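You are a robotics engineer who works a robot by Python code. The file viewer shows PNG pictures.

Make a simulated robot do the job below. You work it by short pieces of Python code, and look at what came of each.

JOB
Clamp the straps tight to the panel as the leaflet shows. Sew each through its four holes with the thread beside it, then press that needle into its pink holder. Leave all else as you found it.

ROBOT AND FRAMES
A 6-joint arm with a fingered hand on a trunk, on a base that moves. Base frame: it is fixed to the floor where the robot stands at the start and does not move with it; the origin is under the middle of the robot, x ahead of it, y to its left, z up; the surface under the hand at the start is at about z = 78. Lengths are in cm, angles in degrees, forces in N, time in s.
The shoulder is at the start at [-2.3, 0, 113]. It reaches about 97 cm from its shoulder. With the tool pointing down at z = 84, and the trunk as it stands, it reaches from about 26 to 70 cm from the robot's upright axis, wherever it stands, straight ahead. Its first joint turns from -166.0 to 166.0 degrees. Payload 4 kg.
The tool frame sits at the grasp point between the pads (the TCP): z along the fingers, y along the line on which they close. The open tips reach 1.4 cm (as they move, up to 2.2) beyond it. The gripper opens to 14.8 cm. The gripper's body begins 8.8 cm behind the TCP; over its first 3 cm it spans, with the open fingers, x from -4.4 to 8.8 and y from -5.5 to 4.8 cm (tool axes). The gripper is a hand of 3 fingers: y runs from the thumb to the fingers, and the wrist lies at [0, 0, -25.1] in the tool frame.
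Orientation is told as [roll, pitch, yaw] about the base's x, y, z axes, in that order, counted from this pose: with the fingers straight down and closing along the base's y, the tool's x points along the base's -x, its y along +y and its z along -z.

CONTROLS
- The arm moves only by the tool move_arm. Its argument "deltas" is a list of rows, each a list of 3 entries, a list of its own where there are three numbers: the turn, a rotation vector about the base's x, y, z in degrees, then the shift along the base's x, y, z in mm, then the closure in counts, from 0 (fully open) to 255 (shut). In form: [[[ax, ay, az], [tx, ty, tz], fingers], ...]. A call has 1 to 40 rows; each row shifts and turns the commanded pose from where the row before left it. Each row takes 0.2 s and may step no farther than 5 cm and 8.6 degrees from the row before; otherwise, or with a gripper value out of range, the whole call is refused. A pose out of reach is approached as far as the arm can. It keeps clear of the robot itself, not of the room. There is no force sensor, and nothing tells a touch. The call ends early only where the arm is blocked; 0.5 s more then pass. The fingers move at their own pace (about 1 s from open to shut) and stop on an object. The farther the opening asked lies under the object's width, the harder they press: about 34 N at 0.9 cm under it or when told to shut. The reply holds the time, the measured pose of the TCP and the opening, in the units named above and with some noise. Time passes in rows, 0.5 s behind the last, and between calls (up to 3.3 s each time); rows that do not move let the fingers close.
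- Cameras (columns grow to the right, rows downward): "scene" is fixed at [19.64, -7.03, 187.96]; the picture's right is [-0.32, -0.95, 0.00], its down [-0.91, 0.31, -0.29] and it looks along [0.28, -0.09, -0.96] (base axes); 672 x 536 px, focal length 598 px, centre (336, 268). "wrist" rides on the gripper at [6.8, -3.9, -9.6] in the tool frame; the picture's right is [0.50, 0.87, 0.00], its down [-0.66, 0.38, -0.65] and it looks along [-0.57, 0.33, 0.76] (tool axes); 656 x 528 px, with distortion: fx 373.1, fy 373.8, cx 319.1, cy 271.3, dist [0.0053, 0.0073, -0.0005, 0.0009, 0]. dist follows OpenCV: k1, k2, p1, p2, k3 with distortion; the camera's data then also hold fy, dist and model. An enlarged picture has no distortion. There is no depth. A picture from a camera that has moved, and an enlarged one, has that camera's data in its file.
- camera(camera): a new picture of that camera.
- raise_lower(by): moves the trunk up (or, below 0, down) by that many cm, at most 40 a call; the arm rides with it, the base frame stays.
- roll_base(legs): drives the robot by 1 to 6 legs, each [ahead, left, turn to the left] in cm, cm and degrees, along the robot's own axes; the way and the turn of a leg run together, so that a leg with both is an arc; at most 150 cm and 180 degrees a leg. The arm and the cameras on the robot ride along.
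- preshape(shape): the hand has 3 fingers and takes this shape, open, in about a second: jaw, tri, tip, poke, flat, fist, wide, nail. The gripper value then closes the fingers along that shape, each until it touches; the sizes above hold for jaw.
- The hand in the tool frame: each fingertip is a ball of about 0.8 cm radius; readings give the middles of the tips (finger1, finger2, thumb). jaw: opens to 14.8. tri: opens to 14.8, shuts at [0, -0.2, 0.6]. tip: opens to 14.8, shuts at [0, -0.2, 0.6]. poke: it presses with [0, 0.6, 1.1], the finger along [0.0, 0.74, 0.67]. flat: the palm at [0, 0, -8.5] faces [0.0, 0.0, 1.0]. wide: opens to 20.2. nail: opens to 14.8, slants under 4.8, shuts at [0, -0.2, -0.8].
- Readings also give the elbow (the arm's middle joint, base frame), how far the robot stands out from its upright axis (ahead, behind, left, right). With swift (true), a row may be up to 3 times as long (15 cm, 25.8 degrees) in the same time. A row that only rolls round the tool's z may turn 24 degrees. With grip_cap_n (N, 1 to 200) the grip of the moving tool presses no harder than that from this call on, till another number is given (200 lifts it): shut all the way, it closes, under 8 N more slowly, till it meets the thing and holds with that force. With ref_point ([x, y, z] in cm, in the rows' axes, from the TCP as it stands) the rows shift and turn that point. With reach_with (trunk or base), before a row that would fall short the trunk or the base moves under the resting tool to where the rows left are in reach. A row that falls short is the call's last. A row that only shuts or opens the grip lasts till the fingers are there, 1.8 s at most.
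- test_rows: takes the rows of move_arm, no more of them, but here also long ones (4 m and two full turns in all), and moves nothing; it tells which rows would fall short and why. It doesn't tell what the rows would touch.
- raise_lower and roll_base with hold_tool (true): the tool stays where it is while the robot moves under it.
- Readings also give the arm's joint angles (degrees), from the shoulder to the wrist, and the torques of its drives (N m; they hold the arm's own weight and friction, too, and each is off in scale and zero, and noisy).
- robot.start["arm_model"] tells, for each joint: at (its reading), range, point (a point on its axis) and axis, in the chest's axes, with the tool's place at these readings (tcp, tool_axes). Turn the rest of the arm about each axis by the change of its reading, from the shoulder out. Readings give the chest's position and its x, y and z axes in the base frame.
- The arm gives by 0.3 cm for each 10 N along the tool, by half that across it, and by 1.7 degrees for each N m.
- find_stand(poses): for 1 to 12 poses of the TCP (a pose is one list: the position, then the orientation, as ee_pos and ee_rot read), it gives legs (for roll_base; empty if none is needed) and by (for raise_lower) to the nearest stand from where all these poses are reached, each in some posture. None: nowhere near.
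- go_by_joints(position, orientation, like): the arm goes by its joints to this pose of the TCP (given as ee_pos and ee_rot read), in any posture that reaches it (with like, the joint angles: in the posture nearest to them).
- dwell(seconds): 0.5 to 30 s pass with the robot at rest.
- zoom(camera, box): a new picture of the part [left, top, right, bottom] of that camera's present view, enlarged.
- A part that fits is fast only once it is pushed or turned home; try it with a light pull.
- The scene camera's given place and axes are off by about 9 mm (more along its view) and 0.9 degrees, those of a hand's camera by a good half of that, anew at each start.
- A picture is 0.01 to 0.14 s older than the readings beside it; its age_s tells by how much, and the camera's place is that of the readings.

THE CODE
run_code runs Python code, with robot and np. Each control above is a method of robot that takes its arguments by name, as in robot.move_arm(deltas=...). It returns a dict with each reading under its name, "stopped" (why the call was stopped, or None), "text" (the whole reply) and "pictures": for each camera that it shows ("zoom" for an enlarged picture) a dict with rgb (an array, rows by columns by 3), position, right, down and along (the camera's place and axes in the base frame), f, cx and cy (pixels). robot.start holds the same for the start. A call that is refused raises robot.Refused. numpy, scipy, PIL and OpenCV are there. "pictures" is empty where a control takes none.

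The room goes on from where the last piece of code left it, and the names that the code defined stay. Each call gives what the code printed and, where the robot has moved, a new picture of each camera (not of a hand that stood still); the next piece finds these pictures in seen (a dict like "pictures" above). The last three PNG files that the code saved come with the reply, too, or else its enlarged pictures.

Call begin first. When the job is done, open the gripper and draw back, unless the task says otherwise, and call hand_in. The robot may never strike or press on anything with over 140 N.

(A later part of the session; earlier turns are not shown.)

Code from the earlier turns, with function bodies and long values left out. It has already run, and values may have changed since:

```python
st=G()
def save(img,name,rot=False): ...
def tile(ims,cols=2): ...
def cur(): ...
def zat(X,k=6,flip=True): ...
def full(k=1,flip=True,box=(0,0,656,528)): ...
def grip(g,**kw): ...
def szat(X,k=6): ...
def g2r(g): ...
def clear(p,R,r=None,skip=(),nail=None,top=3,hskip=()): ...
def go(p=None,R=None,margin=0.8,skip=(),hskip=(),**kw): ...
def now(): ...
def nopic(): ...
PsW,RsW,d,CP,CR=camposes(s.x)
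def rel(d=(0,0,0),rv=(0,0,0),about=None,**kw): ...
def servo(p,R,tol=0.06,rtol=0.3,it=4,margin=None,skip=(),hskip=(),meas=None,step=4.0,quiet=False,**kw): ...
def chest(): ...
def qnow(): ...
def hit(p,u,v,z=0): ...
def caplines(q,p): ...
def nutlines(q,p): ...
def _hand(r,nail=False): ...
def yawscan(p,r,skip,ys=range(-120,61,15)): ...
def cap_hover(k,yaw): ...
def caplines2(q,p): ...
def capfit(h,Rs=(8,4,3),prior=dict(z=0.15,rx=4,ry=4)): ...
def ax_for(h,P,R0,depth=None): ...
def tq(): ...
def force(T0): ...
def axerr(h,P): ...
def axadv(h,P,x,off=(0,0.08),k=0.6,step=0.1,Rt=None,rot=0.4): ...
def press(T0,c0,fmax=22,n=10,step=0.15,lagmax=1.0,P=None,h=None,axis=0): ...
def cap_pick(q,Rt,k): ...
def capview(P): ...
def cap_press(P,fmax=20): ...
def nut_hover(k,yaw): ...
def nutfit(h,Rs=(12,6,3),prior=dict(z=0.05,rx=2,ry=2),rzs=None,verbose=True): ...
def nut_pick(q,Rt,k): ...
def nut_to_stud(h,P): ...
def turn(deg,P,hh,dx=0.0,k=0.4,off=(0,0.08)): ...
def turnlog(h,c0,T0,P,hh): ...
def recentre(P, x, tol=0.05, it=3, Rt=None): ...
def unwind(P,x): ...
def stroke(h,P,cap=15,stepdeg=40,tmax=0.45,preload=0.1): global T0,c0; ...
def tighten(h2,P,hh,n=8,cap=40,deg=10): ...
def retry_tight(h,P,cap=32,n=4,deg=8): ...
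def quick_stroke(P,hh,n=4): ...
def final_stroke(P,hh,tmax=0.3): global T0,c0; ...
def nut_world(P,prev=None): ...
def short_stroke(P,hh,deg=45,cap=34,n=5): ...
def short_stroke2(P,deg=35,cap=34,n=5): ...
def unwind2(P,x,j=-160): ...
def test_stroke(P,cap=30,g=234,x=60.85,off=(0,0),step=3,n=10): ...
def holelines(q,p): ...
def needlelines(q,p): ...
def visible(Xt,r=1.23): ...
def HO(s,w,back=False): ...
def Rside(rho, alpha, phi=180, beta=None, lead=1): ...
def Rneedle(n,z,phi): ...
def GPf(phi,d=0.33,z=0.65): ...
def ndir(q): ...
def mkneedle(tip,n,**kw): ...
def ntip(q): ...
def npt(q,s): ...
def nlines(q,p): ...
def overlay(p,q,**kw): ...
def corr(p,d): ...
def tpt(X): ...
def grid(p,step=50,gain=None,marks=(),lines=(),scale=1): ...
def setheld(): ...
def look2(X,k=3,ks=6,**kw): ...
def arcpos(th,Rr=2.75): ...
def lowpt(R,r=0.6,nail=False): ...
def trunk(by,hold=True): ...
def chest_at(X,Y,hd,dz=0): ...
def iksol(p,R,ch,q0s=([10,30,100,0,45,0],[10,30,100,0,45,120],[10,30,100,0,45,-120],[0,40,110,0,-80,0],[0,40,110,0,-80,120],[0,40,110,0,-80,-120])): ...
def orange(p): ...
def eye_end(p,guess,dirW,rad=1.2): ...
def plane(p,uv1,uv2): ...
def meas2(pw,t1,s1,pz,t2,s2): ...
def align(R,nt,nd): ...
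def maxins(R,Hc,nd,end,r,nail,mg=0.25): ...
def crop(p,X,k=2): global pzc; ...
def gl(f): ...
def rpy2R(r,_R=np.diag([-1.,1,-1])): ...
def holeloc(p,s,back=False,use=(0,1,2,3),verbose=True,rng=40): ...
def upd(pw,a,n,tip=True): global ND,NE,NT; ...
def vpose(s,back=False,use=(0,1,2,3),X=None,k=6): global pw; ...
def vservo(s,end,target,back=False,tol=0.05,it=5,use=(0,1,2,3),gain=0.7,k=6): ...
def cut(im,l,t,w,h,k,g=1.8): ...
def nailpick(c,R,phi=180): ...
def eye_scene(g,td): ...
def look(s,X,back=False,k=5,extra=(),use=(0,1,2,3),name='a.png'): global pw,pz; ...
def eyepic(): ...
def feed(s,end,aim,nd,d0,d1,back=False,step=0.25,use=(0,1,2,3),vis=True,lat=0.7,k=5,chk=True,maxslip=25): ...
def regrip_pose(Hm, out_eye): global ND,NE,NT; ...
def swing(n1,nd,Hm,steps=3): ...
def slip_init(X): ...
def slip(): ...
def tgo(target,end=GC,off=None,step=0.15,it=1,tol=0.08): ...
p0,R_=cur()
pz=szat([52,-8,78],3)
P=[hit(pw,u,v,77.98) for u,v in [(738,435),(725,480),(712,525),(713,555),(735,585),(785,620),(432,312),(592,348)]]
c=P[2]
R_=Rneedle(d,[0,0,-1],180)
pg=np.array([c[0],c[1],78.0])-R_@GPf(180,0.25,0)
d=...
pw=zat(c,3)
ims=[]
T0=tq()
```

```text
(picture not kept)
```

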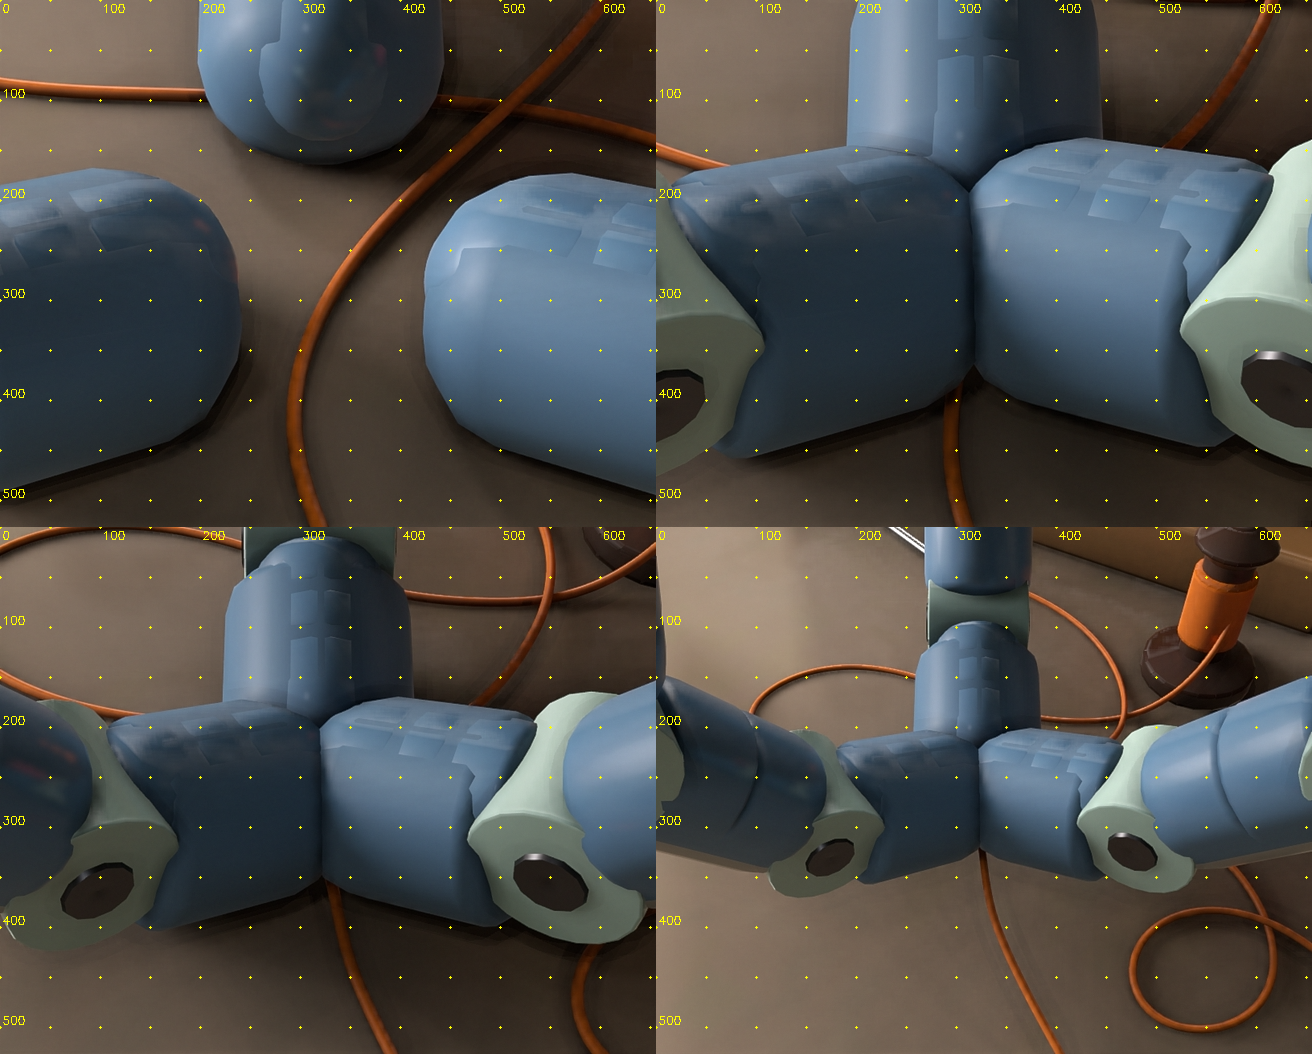

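```python
rel([-3,0,2],step=1); now()
pw=full(2); pz=szat([54,-6,78],4)
nopic(); save(grid(pw),'a.png'); save(grid(pz),'b.png')
```

```text
at 4587 s; pictures: scene, wrist, z.png, a.png, b.png
```

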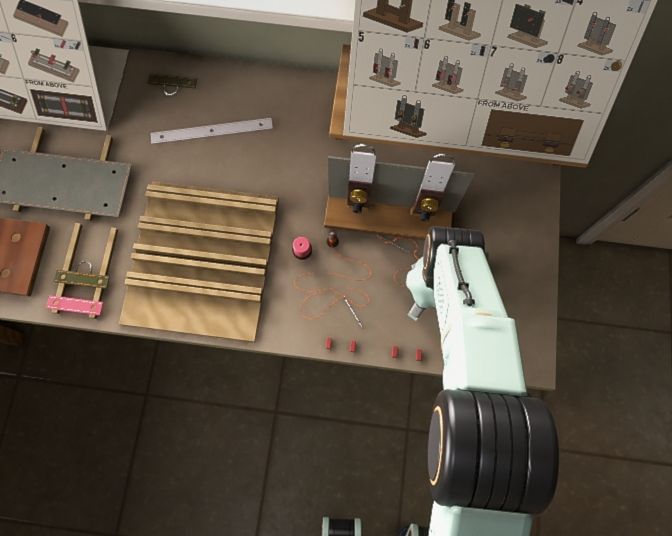

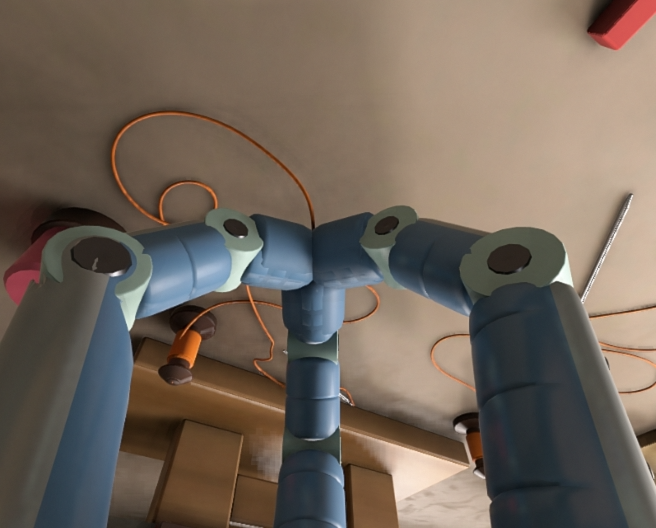

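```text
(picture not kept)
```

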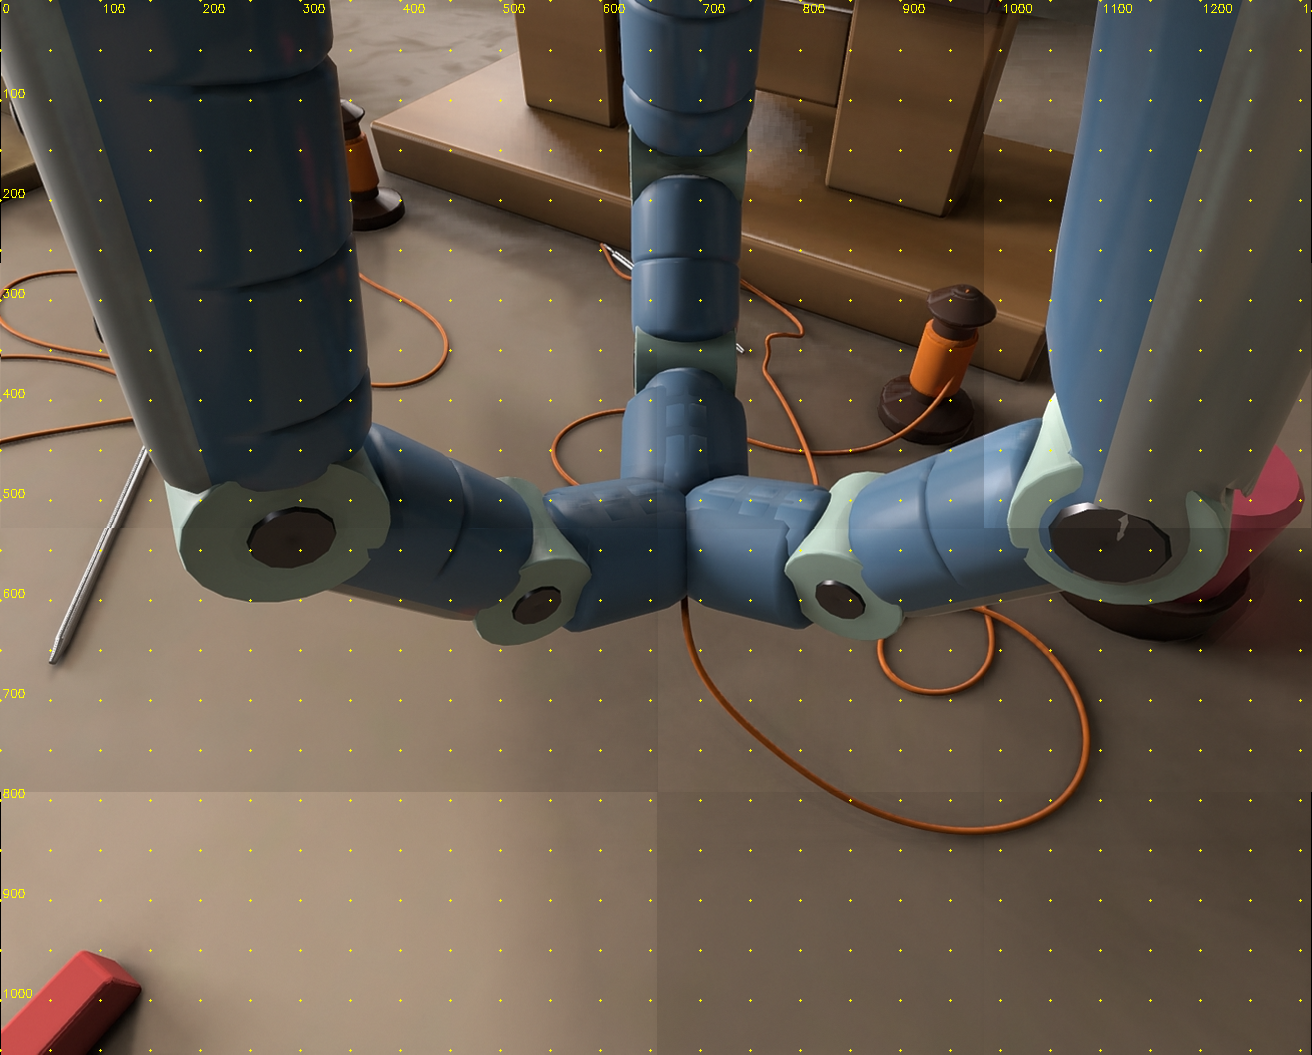

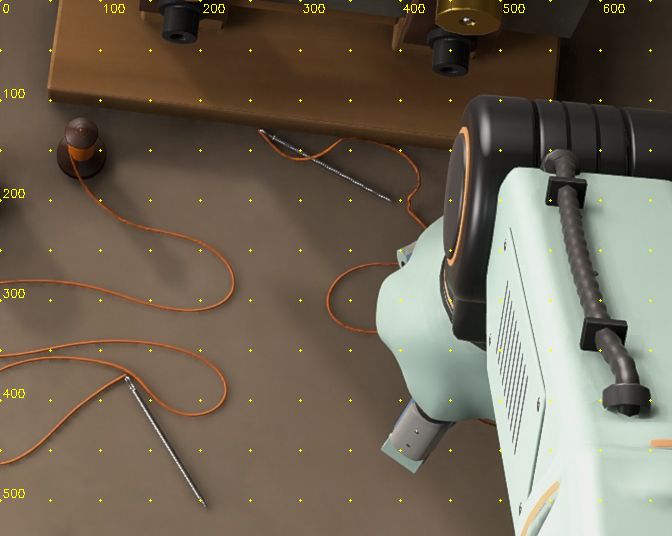

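```python
go([42,-14,84],quiet=True,step=1.0); now()
pz=szat([50,-6,78],3); a=grid(pz)
go([37,-17,85],quiet=True,step=1.0); now()
pz=szat([50,-6,78],3)
nopic(); save(tile([a,grid(pz)]),'a.png')
```

```text
at 4596 s; pictures: scene, wrist, z.png, a.png
```

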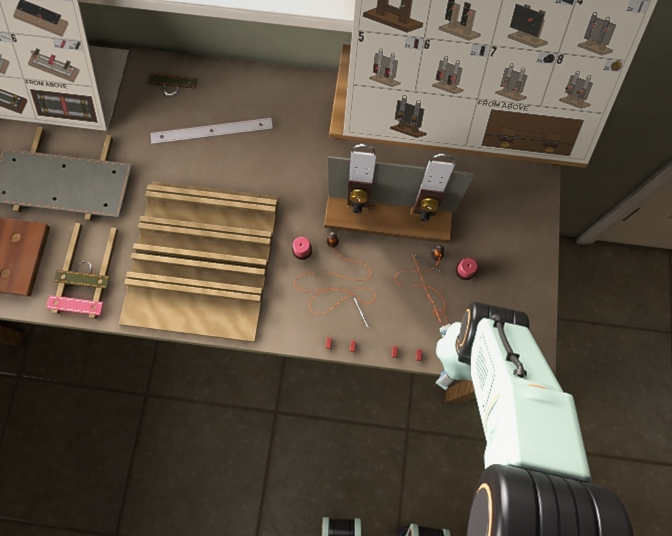

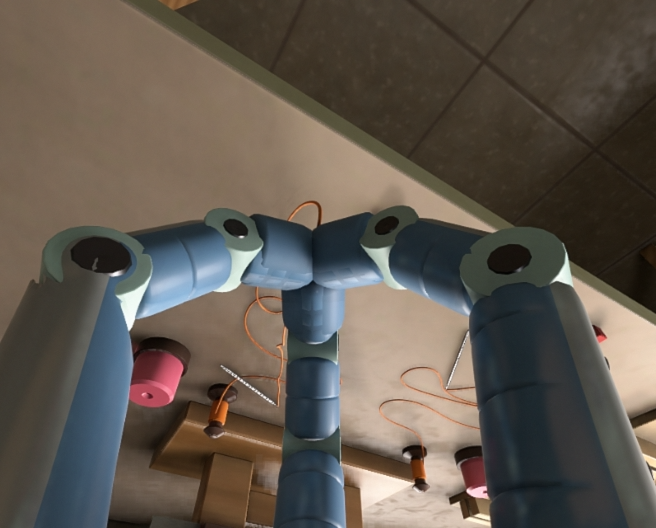

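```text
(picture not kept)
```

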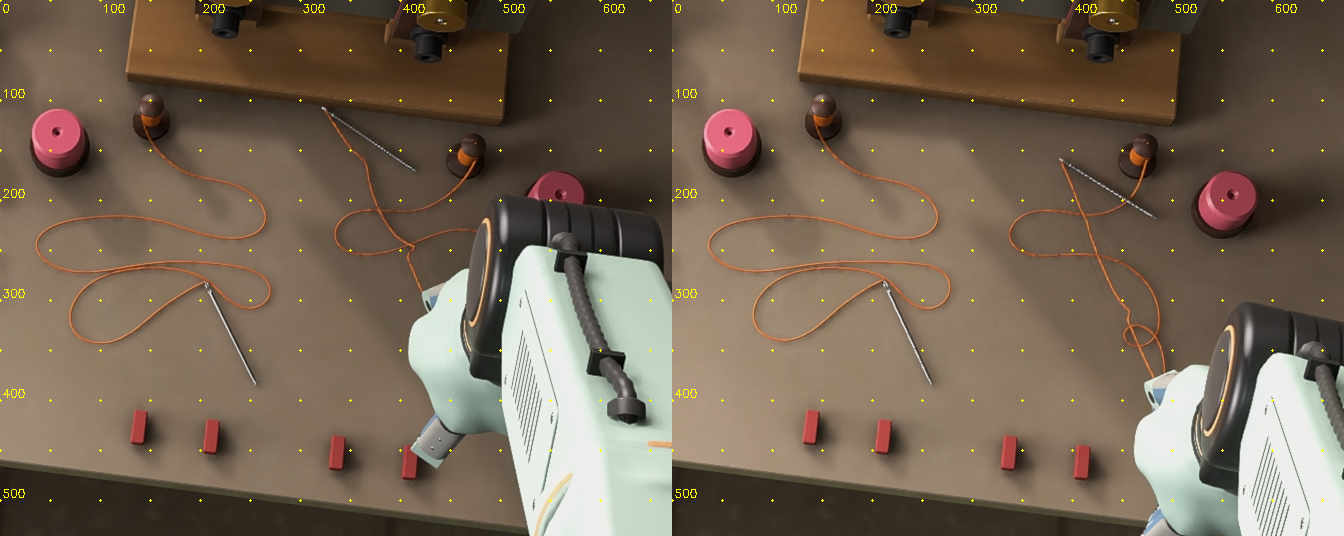

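```python
go([33,-13,85],quiet=True,step=1.0); now()
pz=szat([48,-8,78],3); a=grid(pz)
go([30,-11,85],quiet=True,step=1.0); now()
pz=szat([48,-8,78],3)
nopic(); save(tile([a,grid(pz)]),'a.png')
```

```text
at 4604 s; pictures: scene, wrist, z.png, a.png
```

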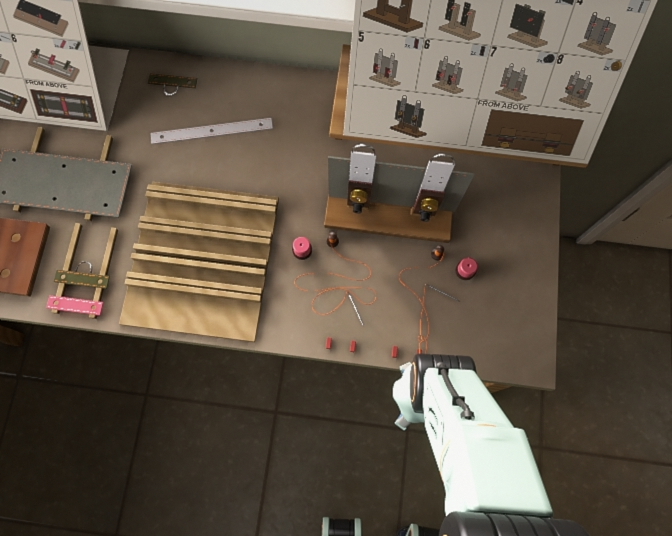

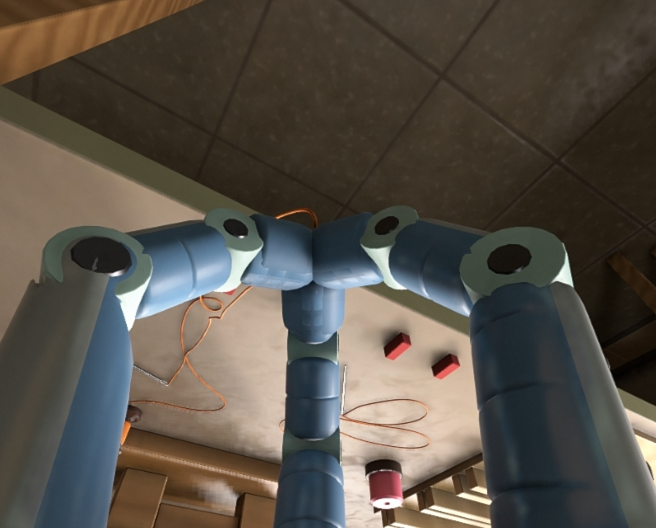

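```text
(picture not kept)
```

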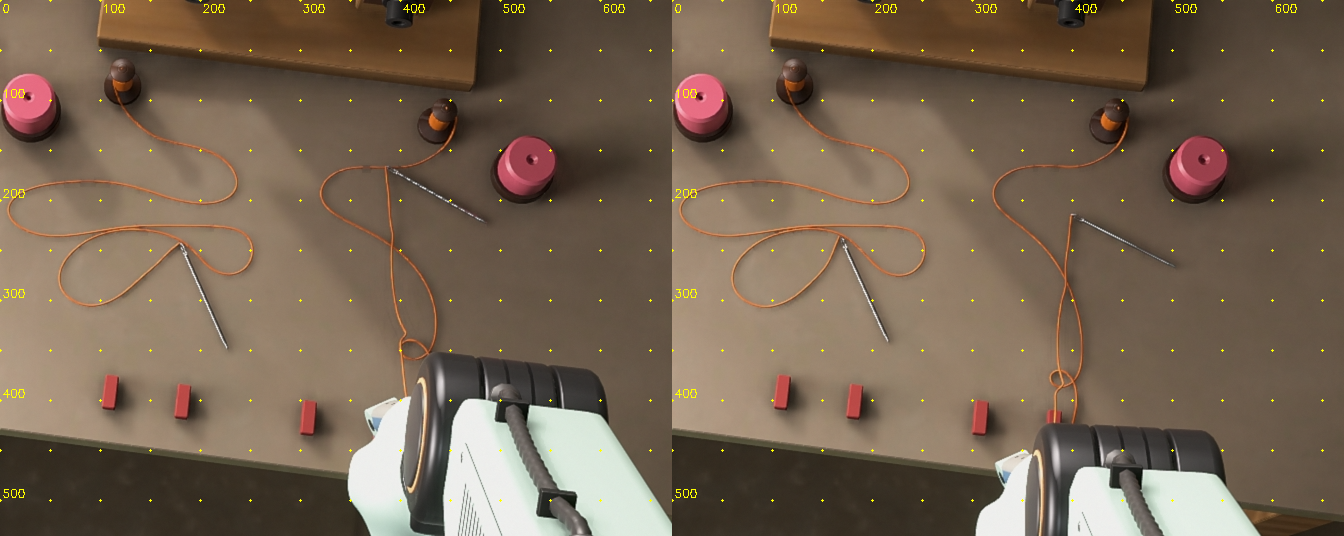

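```python
go([36,-9,84],quiet=True,step=2); go([43.5,-7.0,81.5],quiet=True,step=2)
grip(190,grip_cap_n=5); robot.dwell(seconds=0.5)
go([43.5,-7,86],quiet=True); 
Rv=Rneedle([0.3,1,0],[0,0,-1],300); print(Rv.round(2))
pz=szat([48,-12,78],4)
now(); pw=full(2)
nopic(); save(grid(pw),'a.png'); save(grid(pz),'b.png')
```

```text
[[ 0.97  0.23  0.  ]
 [ 0.23 -0.97  0.  ]
 [ 0.    0.   -1.  ]]
at 4614 s; pictures: scene, wrist, z.png, a.png, b.png
```

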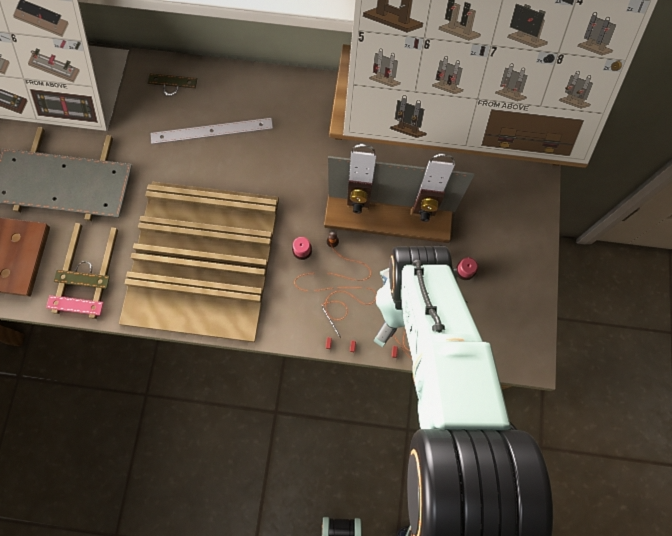

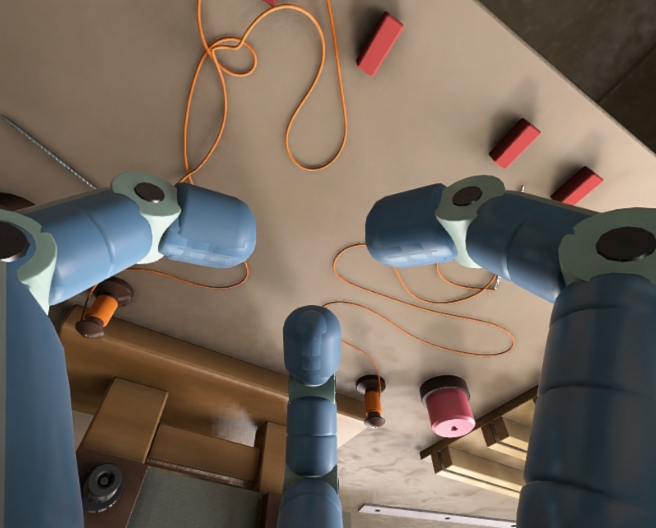

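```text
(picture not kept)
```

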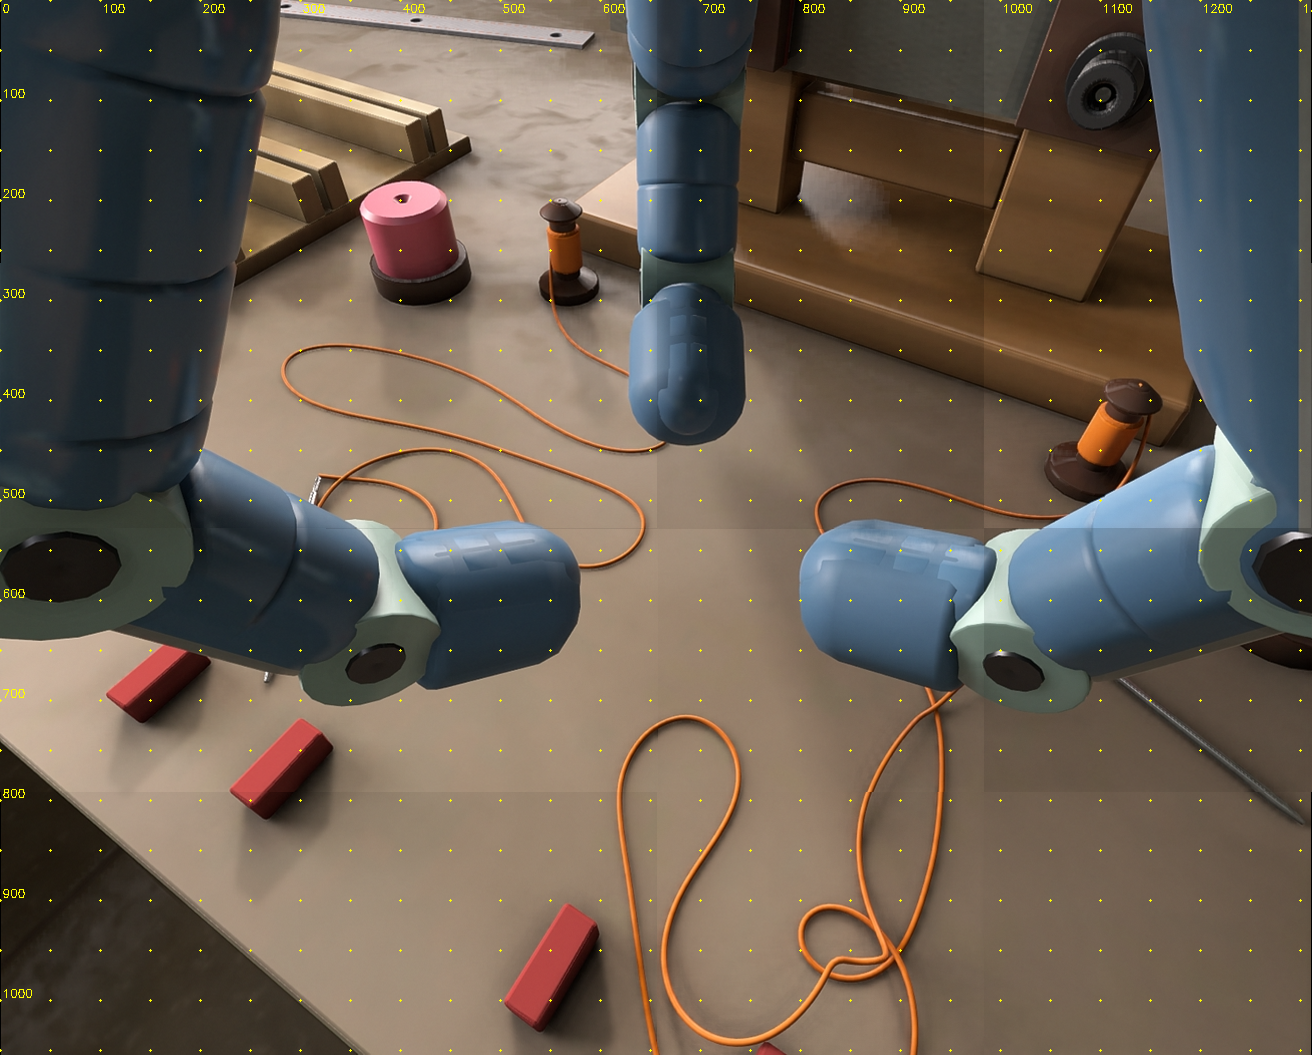

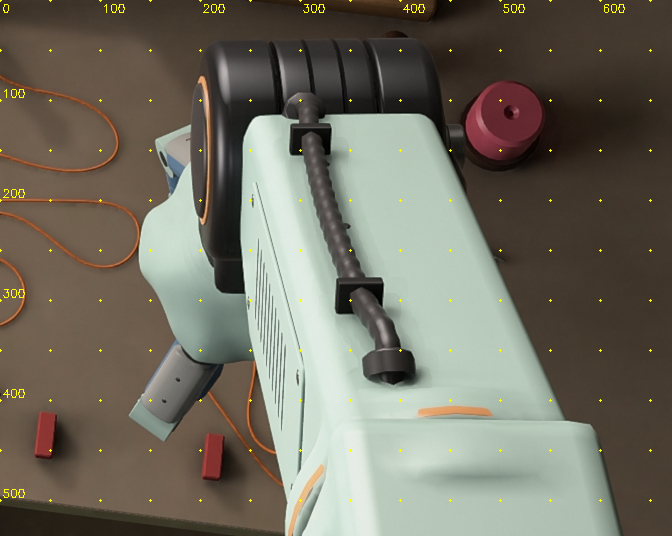

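```python
print(hit(pw,1120,680,78.02).round(2),hit(pw,1303,820,78.02).round(2))
a=hit(pw,1120,680,78.02); t=hit(pw,1303,820,78.02); n=(t-a)/np.linalg.norm(t-a); c=t-n*3.55; print(n,c)
for phi in (0,60,120,180,240,300):
    R_=Rneedle(n,[0,0,-1],phi); pg=np.array([c[0],c[1],78])-R_@GPf(phi,0.25,0)
    R2=Rneedle([1,0,0],[0,0,-1],phi)
    print(phi,clear(pg,R_,r=g2r(215),skip=('table',)),'cam',(R_@CP).round(1),iksol(pg,R_,chest())[:1],iksol([36.3,-20,78],R2,chest())[:1])
print(qnow())
```

```text
[ 50.96 -15.69  78.02] [ 49.41 -19.84  78.02]
[-0.348 -0.937  0.   ] [ 50.651 -16.51   78.02 ]
0 [(-1.97, 'holdR', 'th1'), (3.5, 'spoolR', 'th1'), (4.85, 'jigbase', 'th1')] cam [ 0.9 -7.4  9.2] [([5.0, 52.0, 77.0, 1.0, 43.0, -164.0], 8)] [([10.0, 38.0, 111.0, 4.0, 23.0, 78.0], 36)]
60 [(1.14, 'spoolR', 'th1'), (1.22, 'holdR', 'thtip'), (4.76, 'jigbase', 'th1')] cam [ 6.9 -2.9  9.2] [([5.0, 52.0, 77.0, 1.0, 43.0, 136.0], 36)] [([10.0, 38.0, 111.0, 4.0, 23.0, 18.0], 36)]
120 [(-1.97, 'holdR', 'f11'), (1.43, 'capR', 'cam'), (2.02, 'studRL', 'cam')] cam [6.  4.5 9.2] [([5.0, 52.0, 77.0, 1.0, 43.0, 76.0], 66)] [([10.0, 38.0, 111.0, 4.0, 23.0, -42.0], 36)]
180 [(1.14, 'spoolR', 'f11'), (1.22, 'holdR', 'f1tip'), (4.76, 'jigbase', 'f11')] cam [-0.9  7.4  9.2] [([5.0, 52.0, 77.0, 1.0, 43.0, 16.0], 66)] [([10.0, 38.0, 111.0, 4.0, 23.0, -102.0], 36)]
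240 [(-1.97, 'holdR', 'f21'), (3.5, 'spoolR', 'f21'), (4.85, 'jigbase', 'f21')] cam [-6.9  2.9  9.2] [([5.0, 52.0, 77.0, 1.0, 43.0, -44.0], 66)] [([10.0, 38.0, 111.0, 4.0, 23.0, -162.0], 10)]
300 [(1.14, 'spoolR', 'f21'), (1.22, 'holdR', 'f2tip'), (4.76, 'jigbase', 'f21')] cam [-6.  -4.5  9.2] [([5.0, 52.0, 77.0, 1.0, 43.0, -104.0], 66)] [([10.0, 38.0, 111.0, 4.0, 23.0, 138.0], 34)]
[ -4.7  35.4  95.8  -1.6  40.6 -83. ]
at 4614 s; pictures: none, as the robot has not moved
```

```python
Rp=Rneedle(n,[0,0,-1],180); pg=np.array([c[0],c[1],78])-Rp@GPf(180,0.25,0)
grip(212,grip_cap_n=5)
go([48,-14,88],Rp,quiet=True); go(pg+[0,0,2.5],Rp,quiet=True); now()
pw=zat(c,1.6); nopic(); save(grid(pw,marks=[c,c+n*3.55,c-n*3.55]),'a.png')
```

```text
at 4625 s; pictures: scene, wrist, z.png, a.png
```

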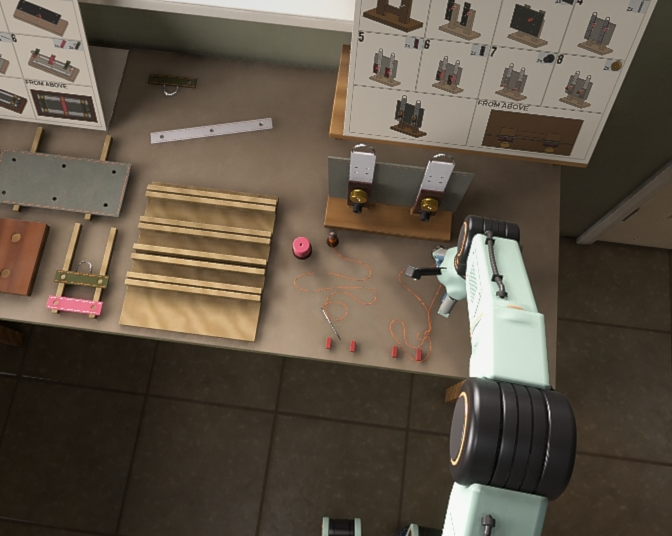

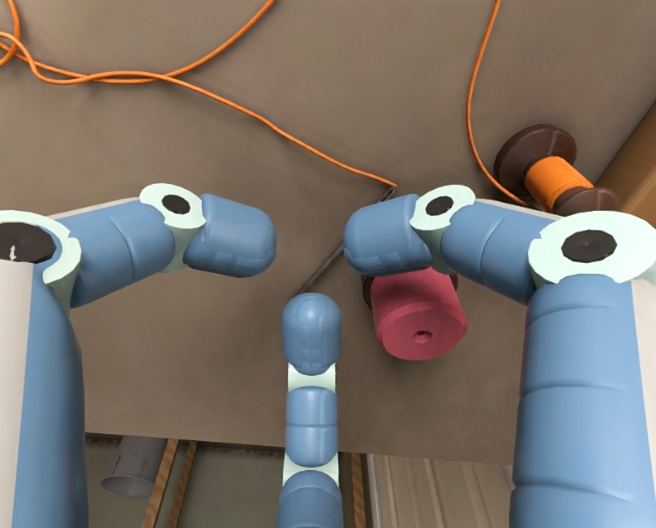

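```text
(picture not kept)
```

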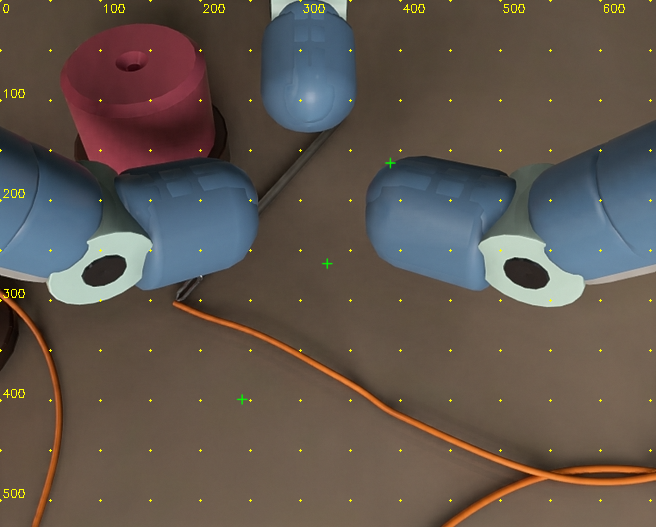

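```python
e=hit(pw,177,299,78.02); s=hit(pw,332,130,78.02); n=(s-e)/np.linalg.norm(s-e); print(e,s,n,e+n*7.1)
now(); pw=zat(e+n*3,1.6); nopic(); save(grid(pw,marks=[e,e+n*3.55,e+n*7.1]),'a.png')
```

```text
[ 53.762 -15.061  78.02 ] [ 51.066 -20.771  78.02 ] [-0.427 -0.904  0.   ] [ 50.73  -21.481  78.02 ]
at 4629 s; pictures: scene, wrist, z.png, a.png
```

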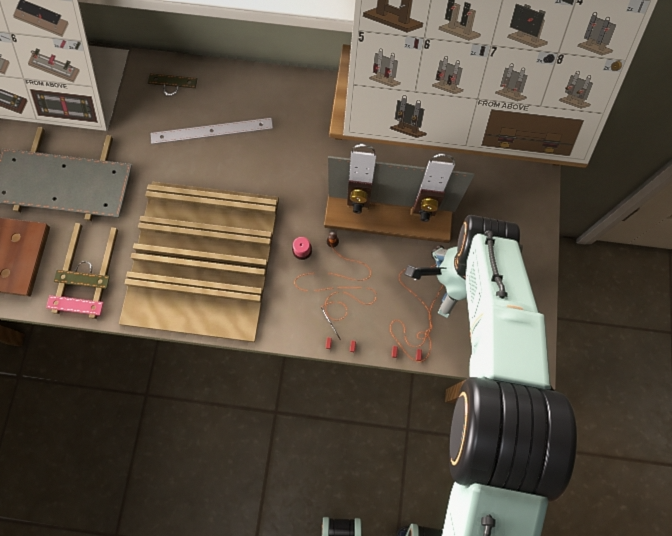

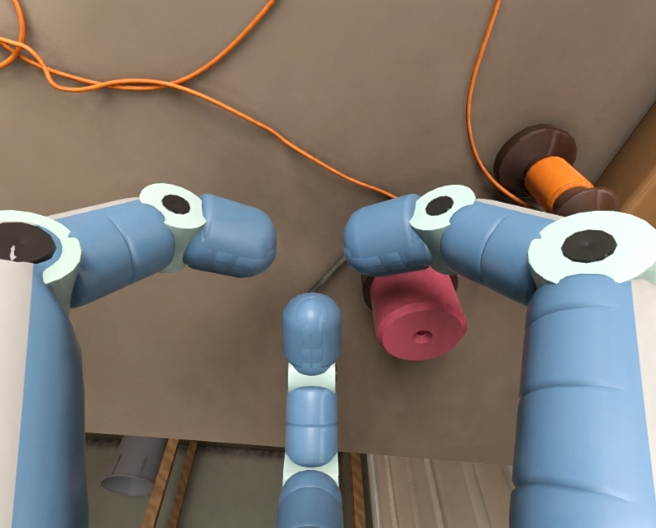

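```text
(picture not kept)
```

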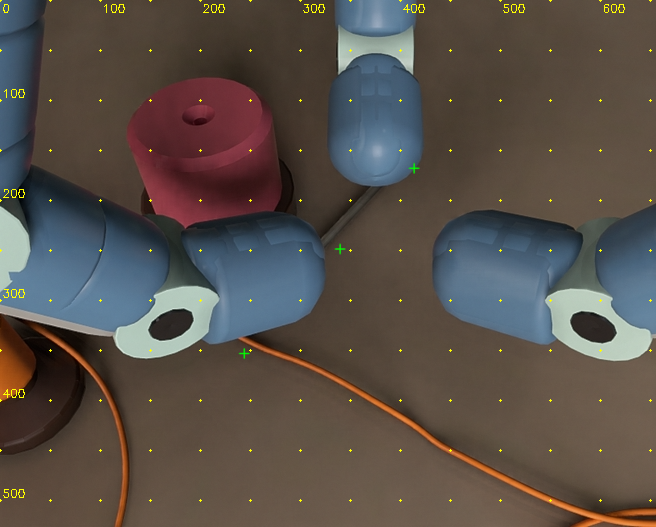

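```python
go([48.5,-14.5,83.5],quiet=True); now()
pw=full(2); nopic(); save(grid(pw),'a.png')
```

```text
at 4635 s; pictures: scene, wrist, z.png, a.png
```

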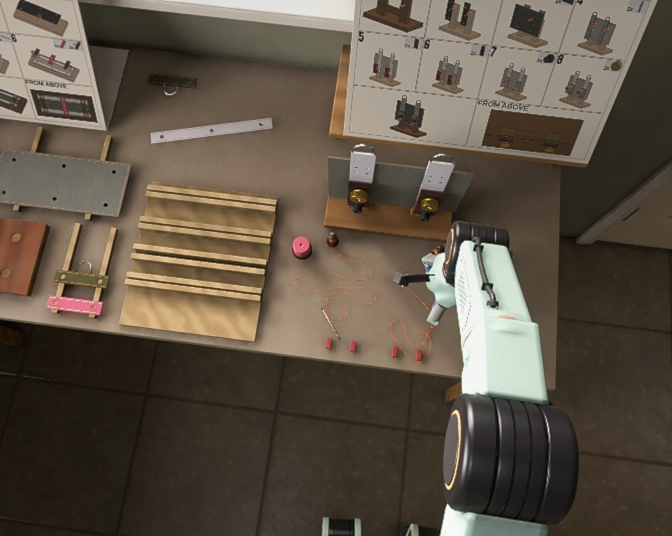

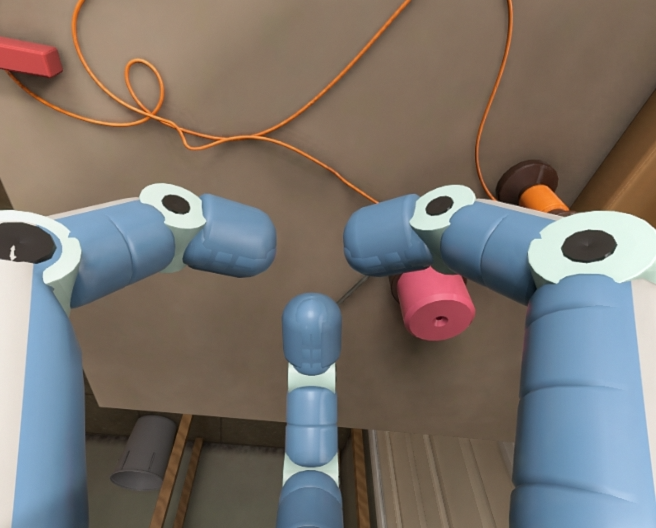

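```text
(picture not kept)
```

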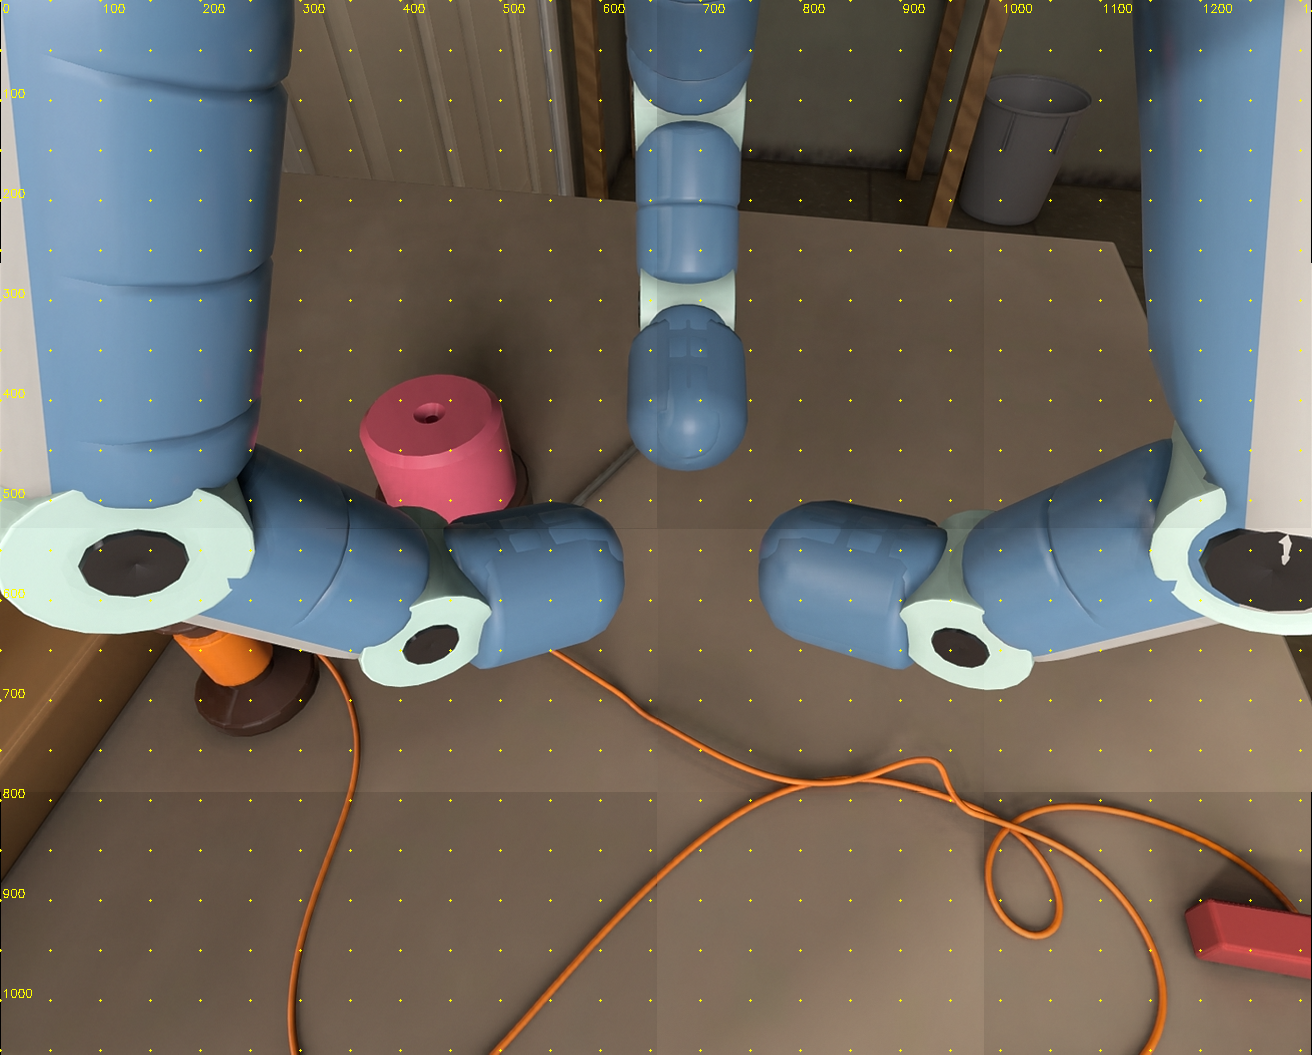

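```python
P=[hit(pw,u,v,77.98) for u,v in [(552,652),(610,690),(650,717),(720,757),(790,783),(575,500),(635,450)]]
print(np.round(P,2))
c=P[1]; d=P[0]-P[2]; d/=np.linalg.norm(d)
for phi in (0,60,120,180,240,300):
    R_=Rneedle(d,[0,0,-1],phi); pg=np.array([c[0],c[1],78])-R_@GPf(phi,0.25,0)
    print(phi,clear(pg,R_,r=g2r(220),skip=('table',)),'cam',(R_@CP).round(1),iksol(pg,R_,chest())[:1])
```

```text
[[ 51.98 -15.21  77.98]
 [ 50.49 -14.51  77.98]
 [ 49.52 -14.04  77.98]
 [ 47.96 -13.42  77.98]
 [ 46.53 -13.12  77.98]
 [ 52.61 -19.77  77.98]
 [ 51.42 -21.9   77.98]]
0 [(-0.52, 'holdR', 'f11'), (1.59, 'capR', 'cam'), (1.95, 'nutR', 'cam')] cam [7.5 0.2 9.2] [([3.0, 51.0, 78.0, 1.0, 42.0, 114.0], 58)]
60 [(0.42, 'spoolR', 'f11'), (1.97, 'holdR', 'f1tip'), (3.98, 'jigbase', 'f11')] cam [3.5 6.6 9.2] [([3.0, 51.0, 78.0, 1.0, 42.0, 54.0], 67)]
120 [(-0.52, 'holdR', 'f21'), (4.0, 'spoolR', 'f11'), (6.03, 'nutR', 'wrist')] cam [-3.9  6.3  9.2] [([3.0, 51.0, 78.0, 1.0, 42.0, -6.0], 67)]
180 [(0.42, 'spoolR', 'f21'), (1.97, 'holdR', 'f2tip'), (3.98, 'jigbase', 'f21')] cam [-7.5 -0.2  9.2] [([3.0, 51.0, 78.0, 1.0, 42.0, -66.0], 67)]
240 [(-0.52, 'holdR', 'th1'), (4.0, 'spoolR', 'f21'), (6.03, 'nutR', 'wrist')] cam [-3.5 -6.6  9.2] [([3.0, 51.0, 78.0, 1.0, 42.0, -126.0], 46)]
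300 [(0.42, 'spoolR', 'th1'), (1.97, 'holdR', 'thtip'), (3.98, 'jigbase', 'th1')] cam [ 3.9 -6.3  9.2] [([3.0, 51.0, 78.0, 1.0, 42.0, 174.0], -2)]
at 4635 s; pictures: none, as the robot has not moved
```

```python
c=np.array([49.8,-14.2,77.98]); d=P[0]-P[2]; d/=np.linalg.norm(d)
Rp=Rneedle(d,[0,0,-1],180); pg=np.array([c[0],c[1],78.0])-Rp@GPf(180,0.25,0)
grip(222,grip_cap_n=5)
go(pg+[0,0,4.5],Rp,quiet=True); go(pg+[0,0,1.5],Rp,quiet=True,skip=('table',),margin=0.5); servo(pg+[0,0,0.7],Rp,tol=0.1,it=2)
pw=zat(c,2.5); nopic(); save(grid(pw,marks=[c]),'a.png')
```

```text
servo 1 at [ 49.96 -13.94  78.65] err [-0.05 -0.03  0.05] [-0.14  0.18  0.14] w 1.85
at 4646 s; pictures: scene, wrist, z.png, a.png
```

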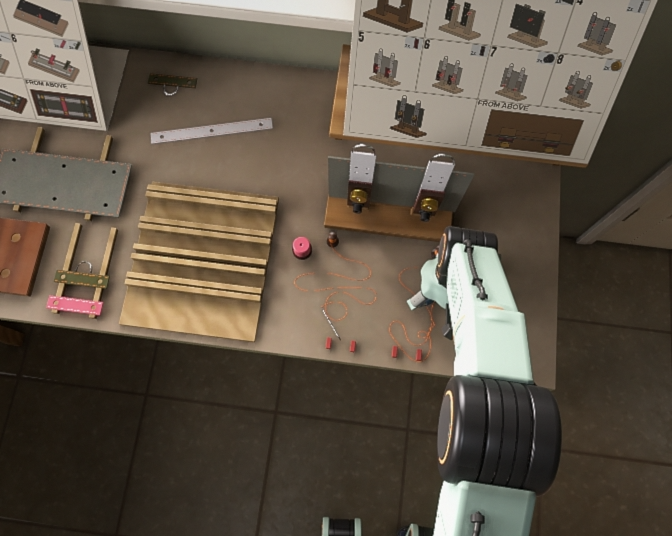

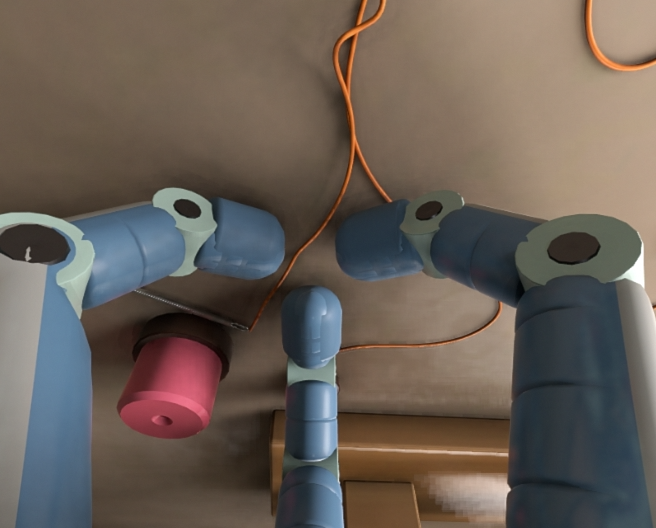

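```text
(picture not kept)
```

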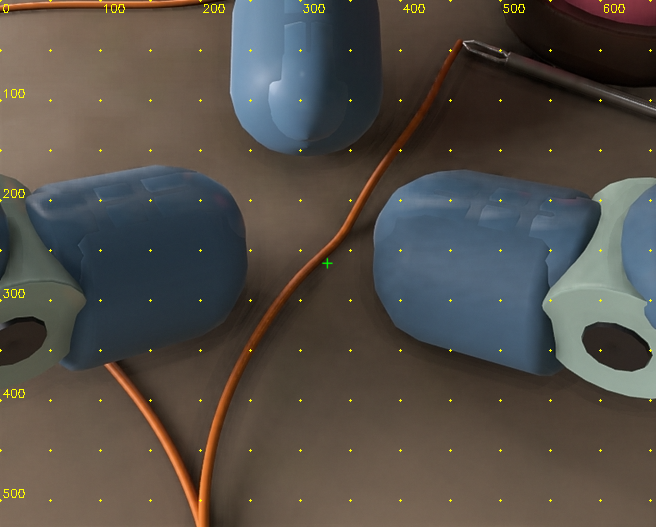

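```python
def presspinch(extra=0.3):
    T0=tq(); off=cur()[0][2]-st.tp[2]
    rel([0,0,78.02-st.tp[2]],step=0.2); now(); print(st.tp.round(2))
    rel([0,0,-extra],step=0.12); now(); print(st.tp.round(2),force(T0).round(1))
    grip(255,grip_cap_n=5); robot.dwell(seconds=0.7); now(); print(st.tp.round(2),st.tips.tolist())
presspinch(0.35)
rel([0,0,1.3],step=0.3); rel([-2,0,1.5],step=0.5); now(); a=grid(full(1))
rel([-2,0,2],step=0.5); now(); b=grid(full(1))
nopic(); save(tile([a,b]),'a.png')
```

```text
[ 50.   -14.12  78.15]
[ 49.98 -14.08  78.07] [-2.6 -0.6  5.4]
[ 50.1  -14.05  78.1 ] [[0.59, 0.3, -0.79], [-0.57, 0.41, -0.68], [-0.01, -0.67, -0.74]]
at 4661 s; pictures: scene, wrist, z.png, a.png
```

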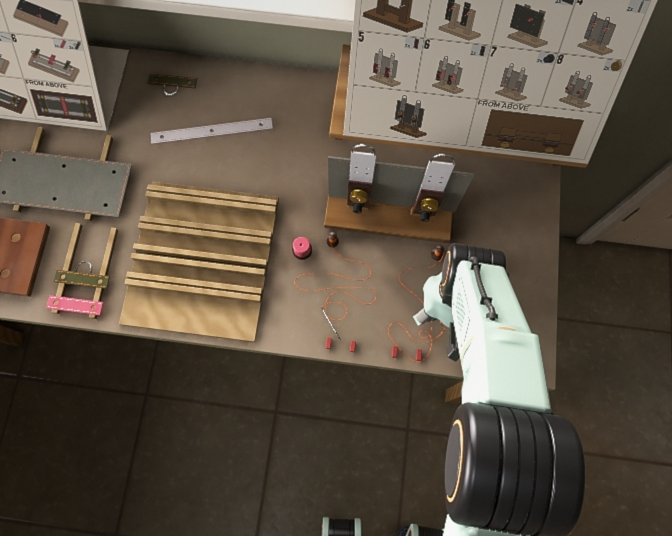

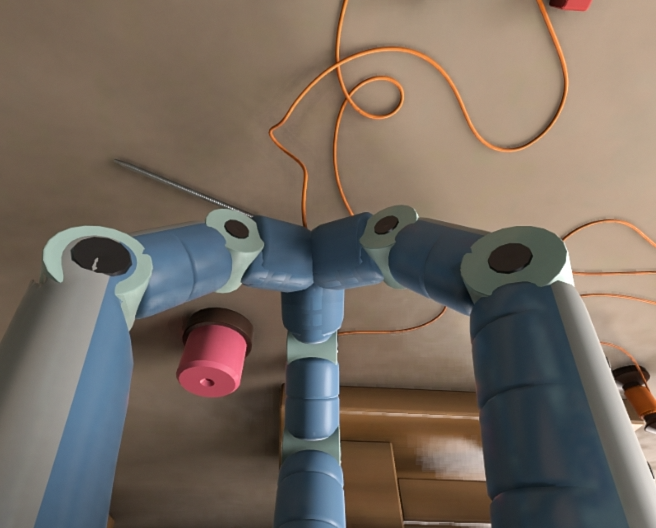

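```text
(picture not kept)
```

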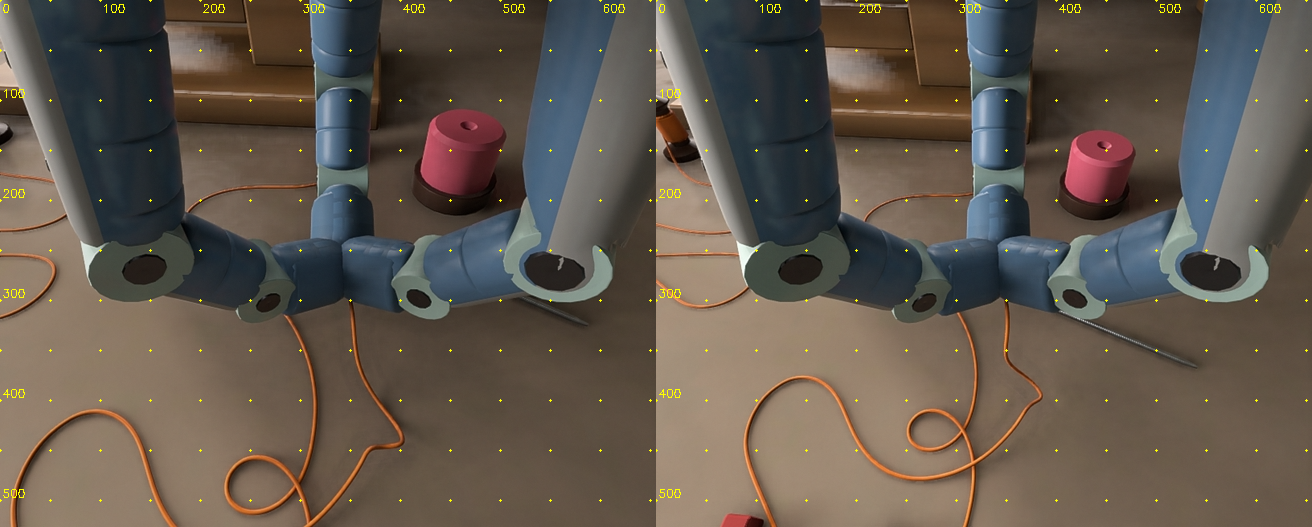

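```python
go([45,-17,86],quiet=True,step=0.7); go([44,-19,89],quiet=True,step=0.5); now(); a=grid(full(1))
go([44,-20,93],quiet=True,step=0.5); robot.dwell(seconds=2); now(); b=grid(full(1))
pz=szat([44,-20,84],3)
nopic(); save(tile([a,b,grid(pz)]),'a.png')
```

```text
at 4675 s; pictures: scene, wrist, z.png, a.png
```

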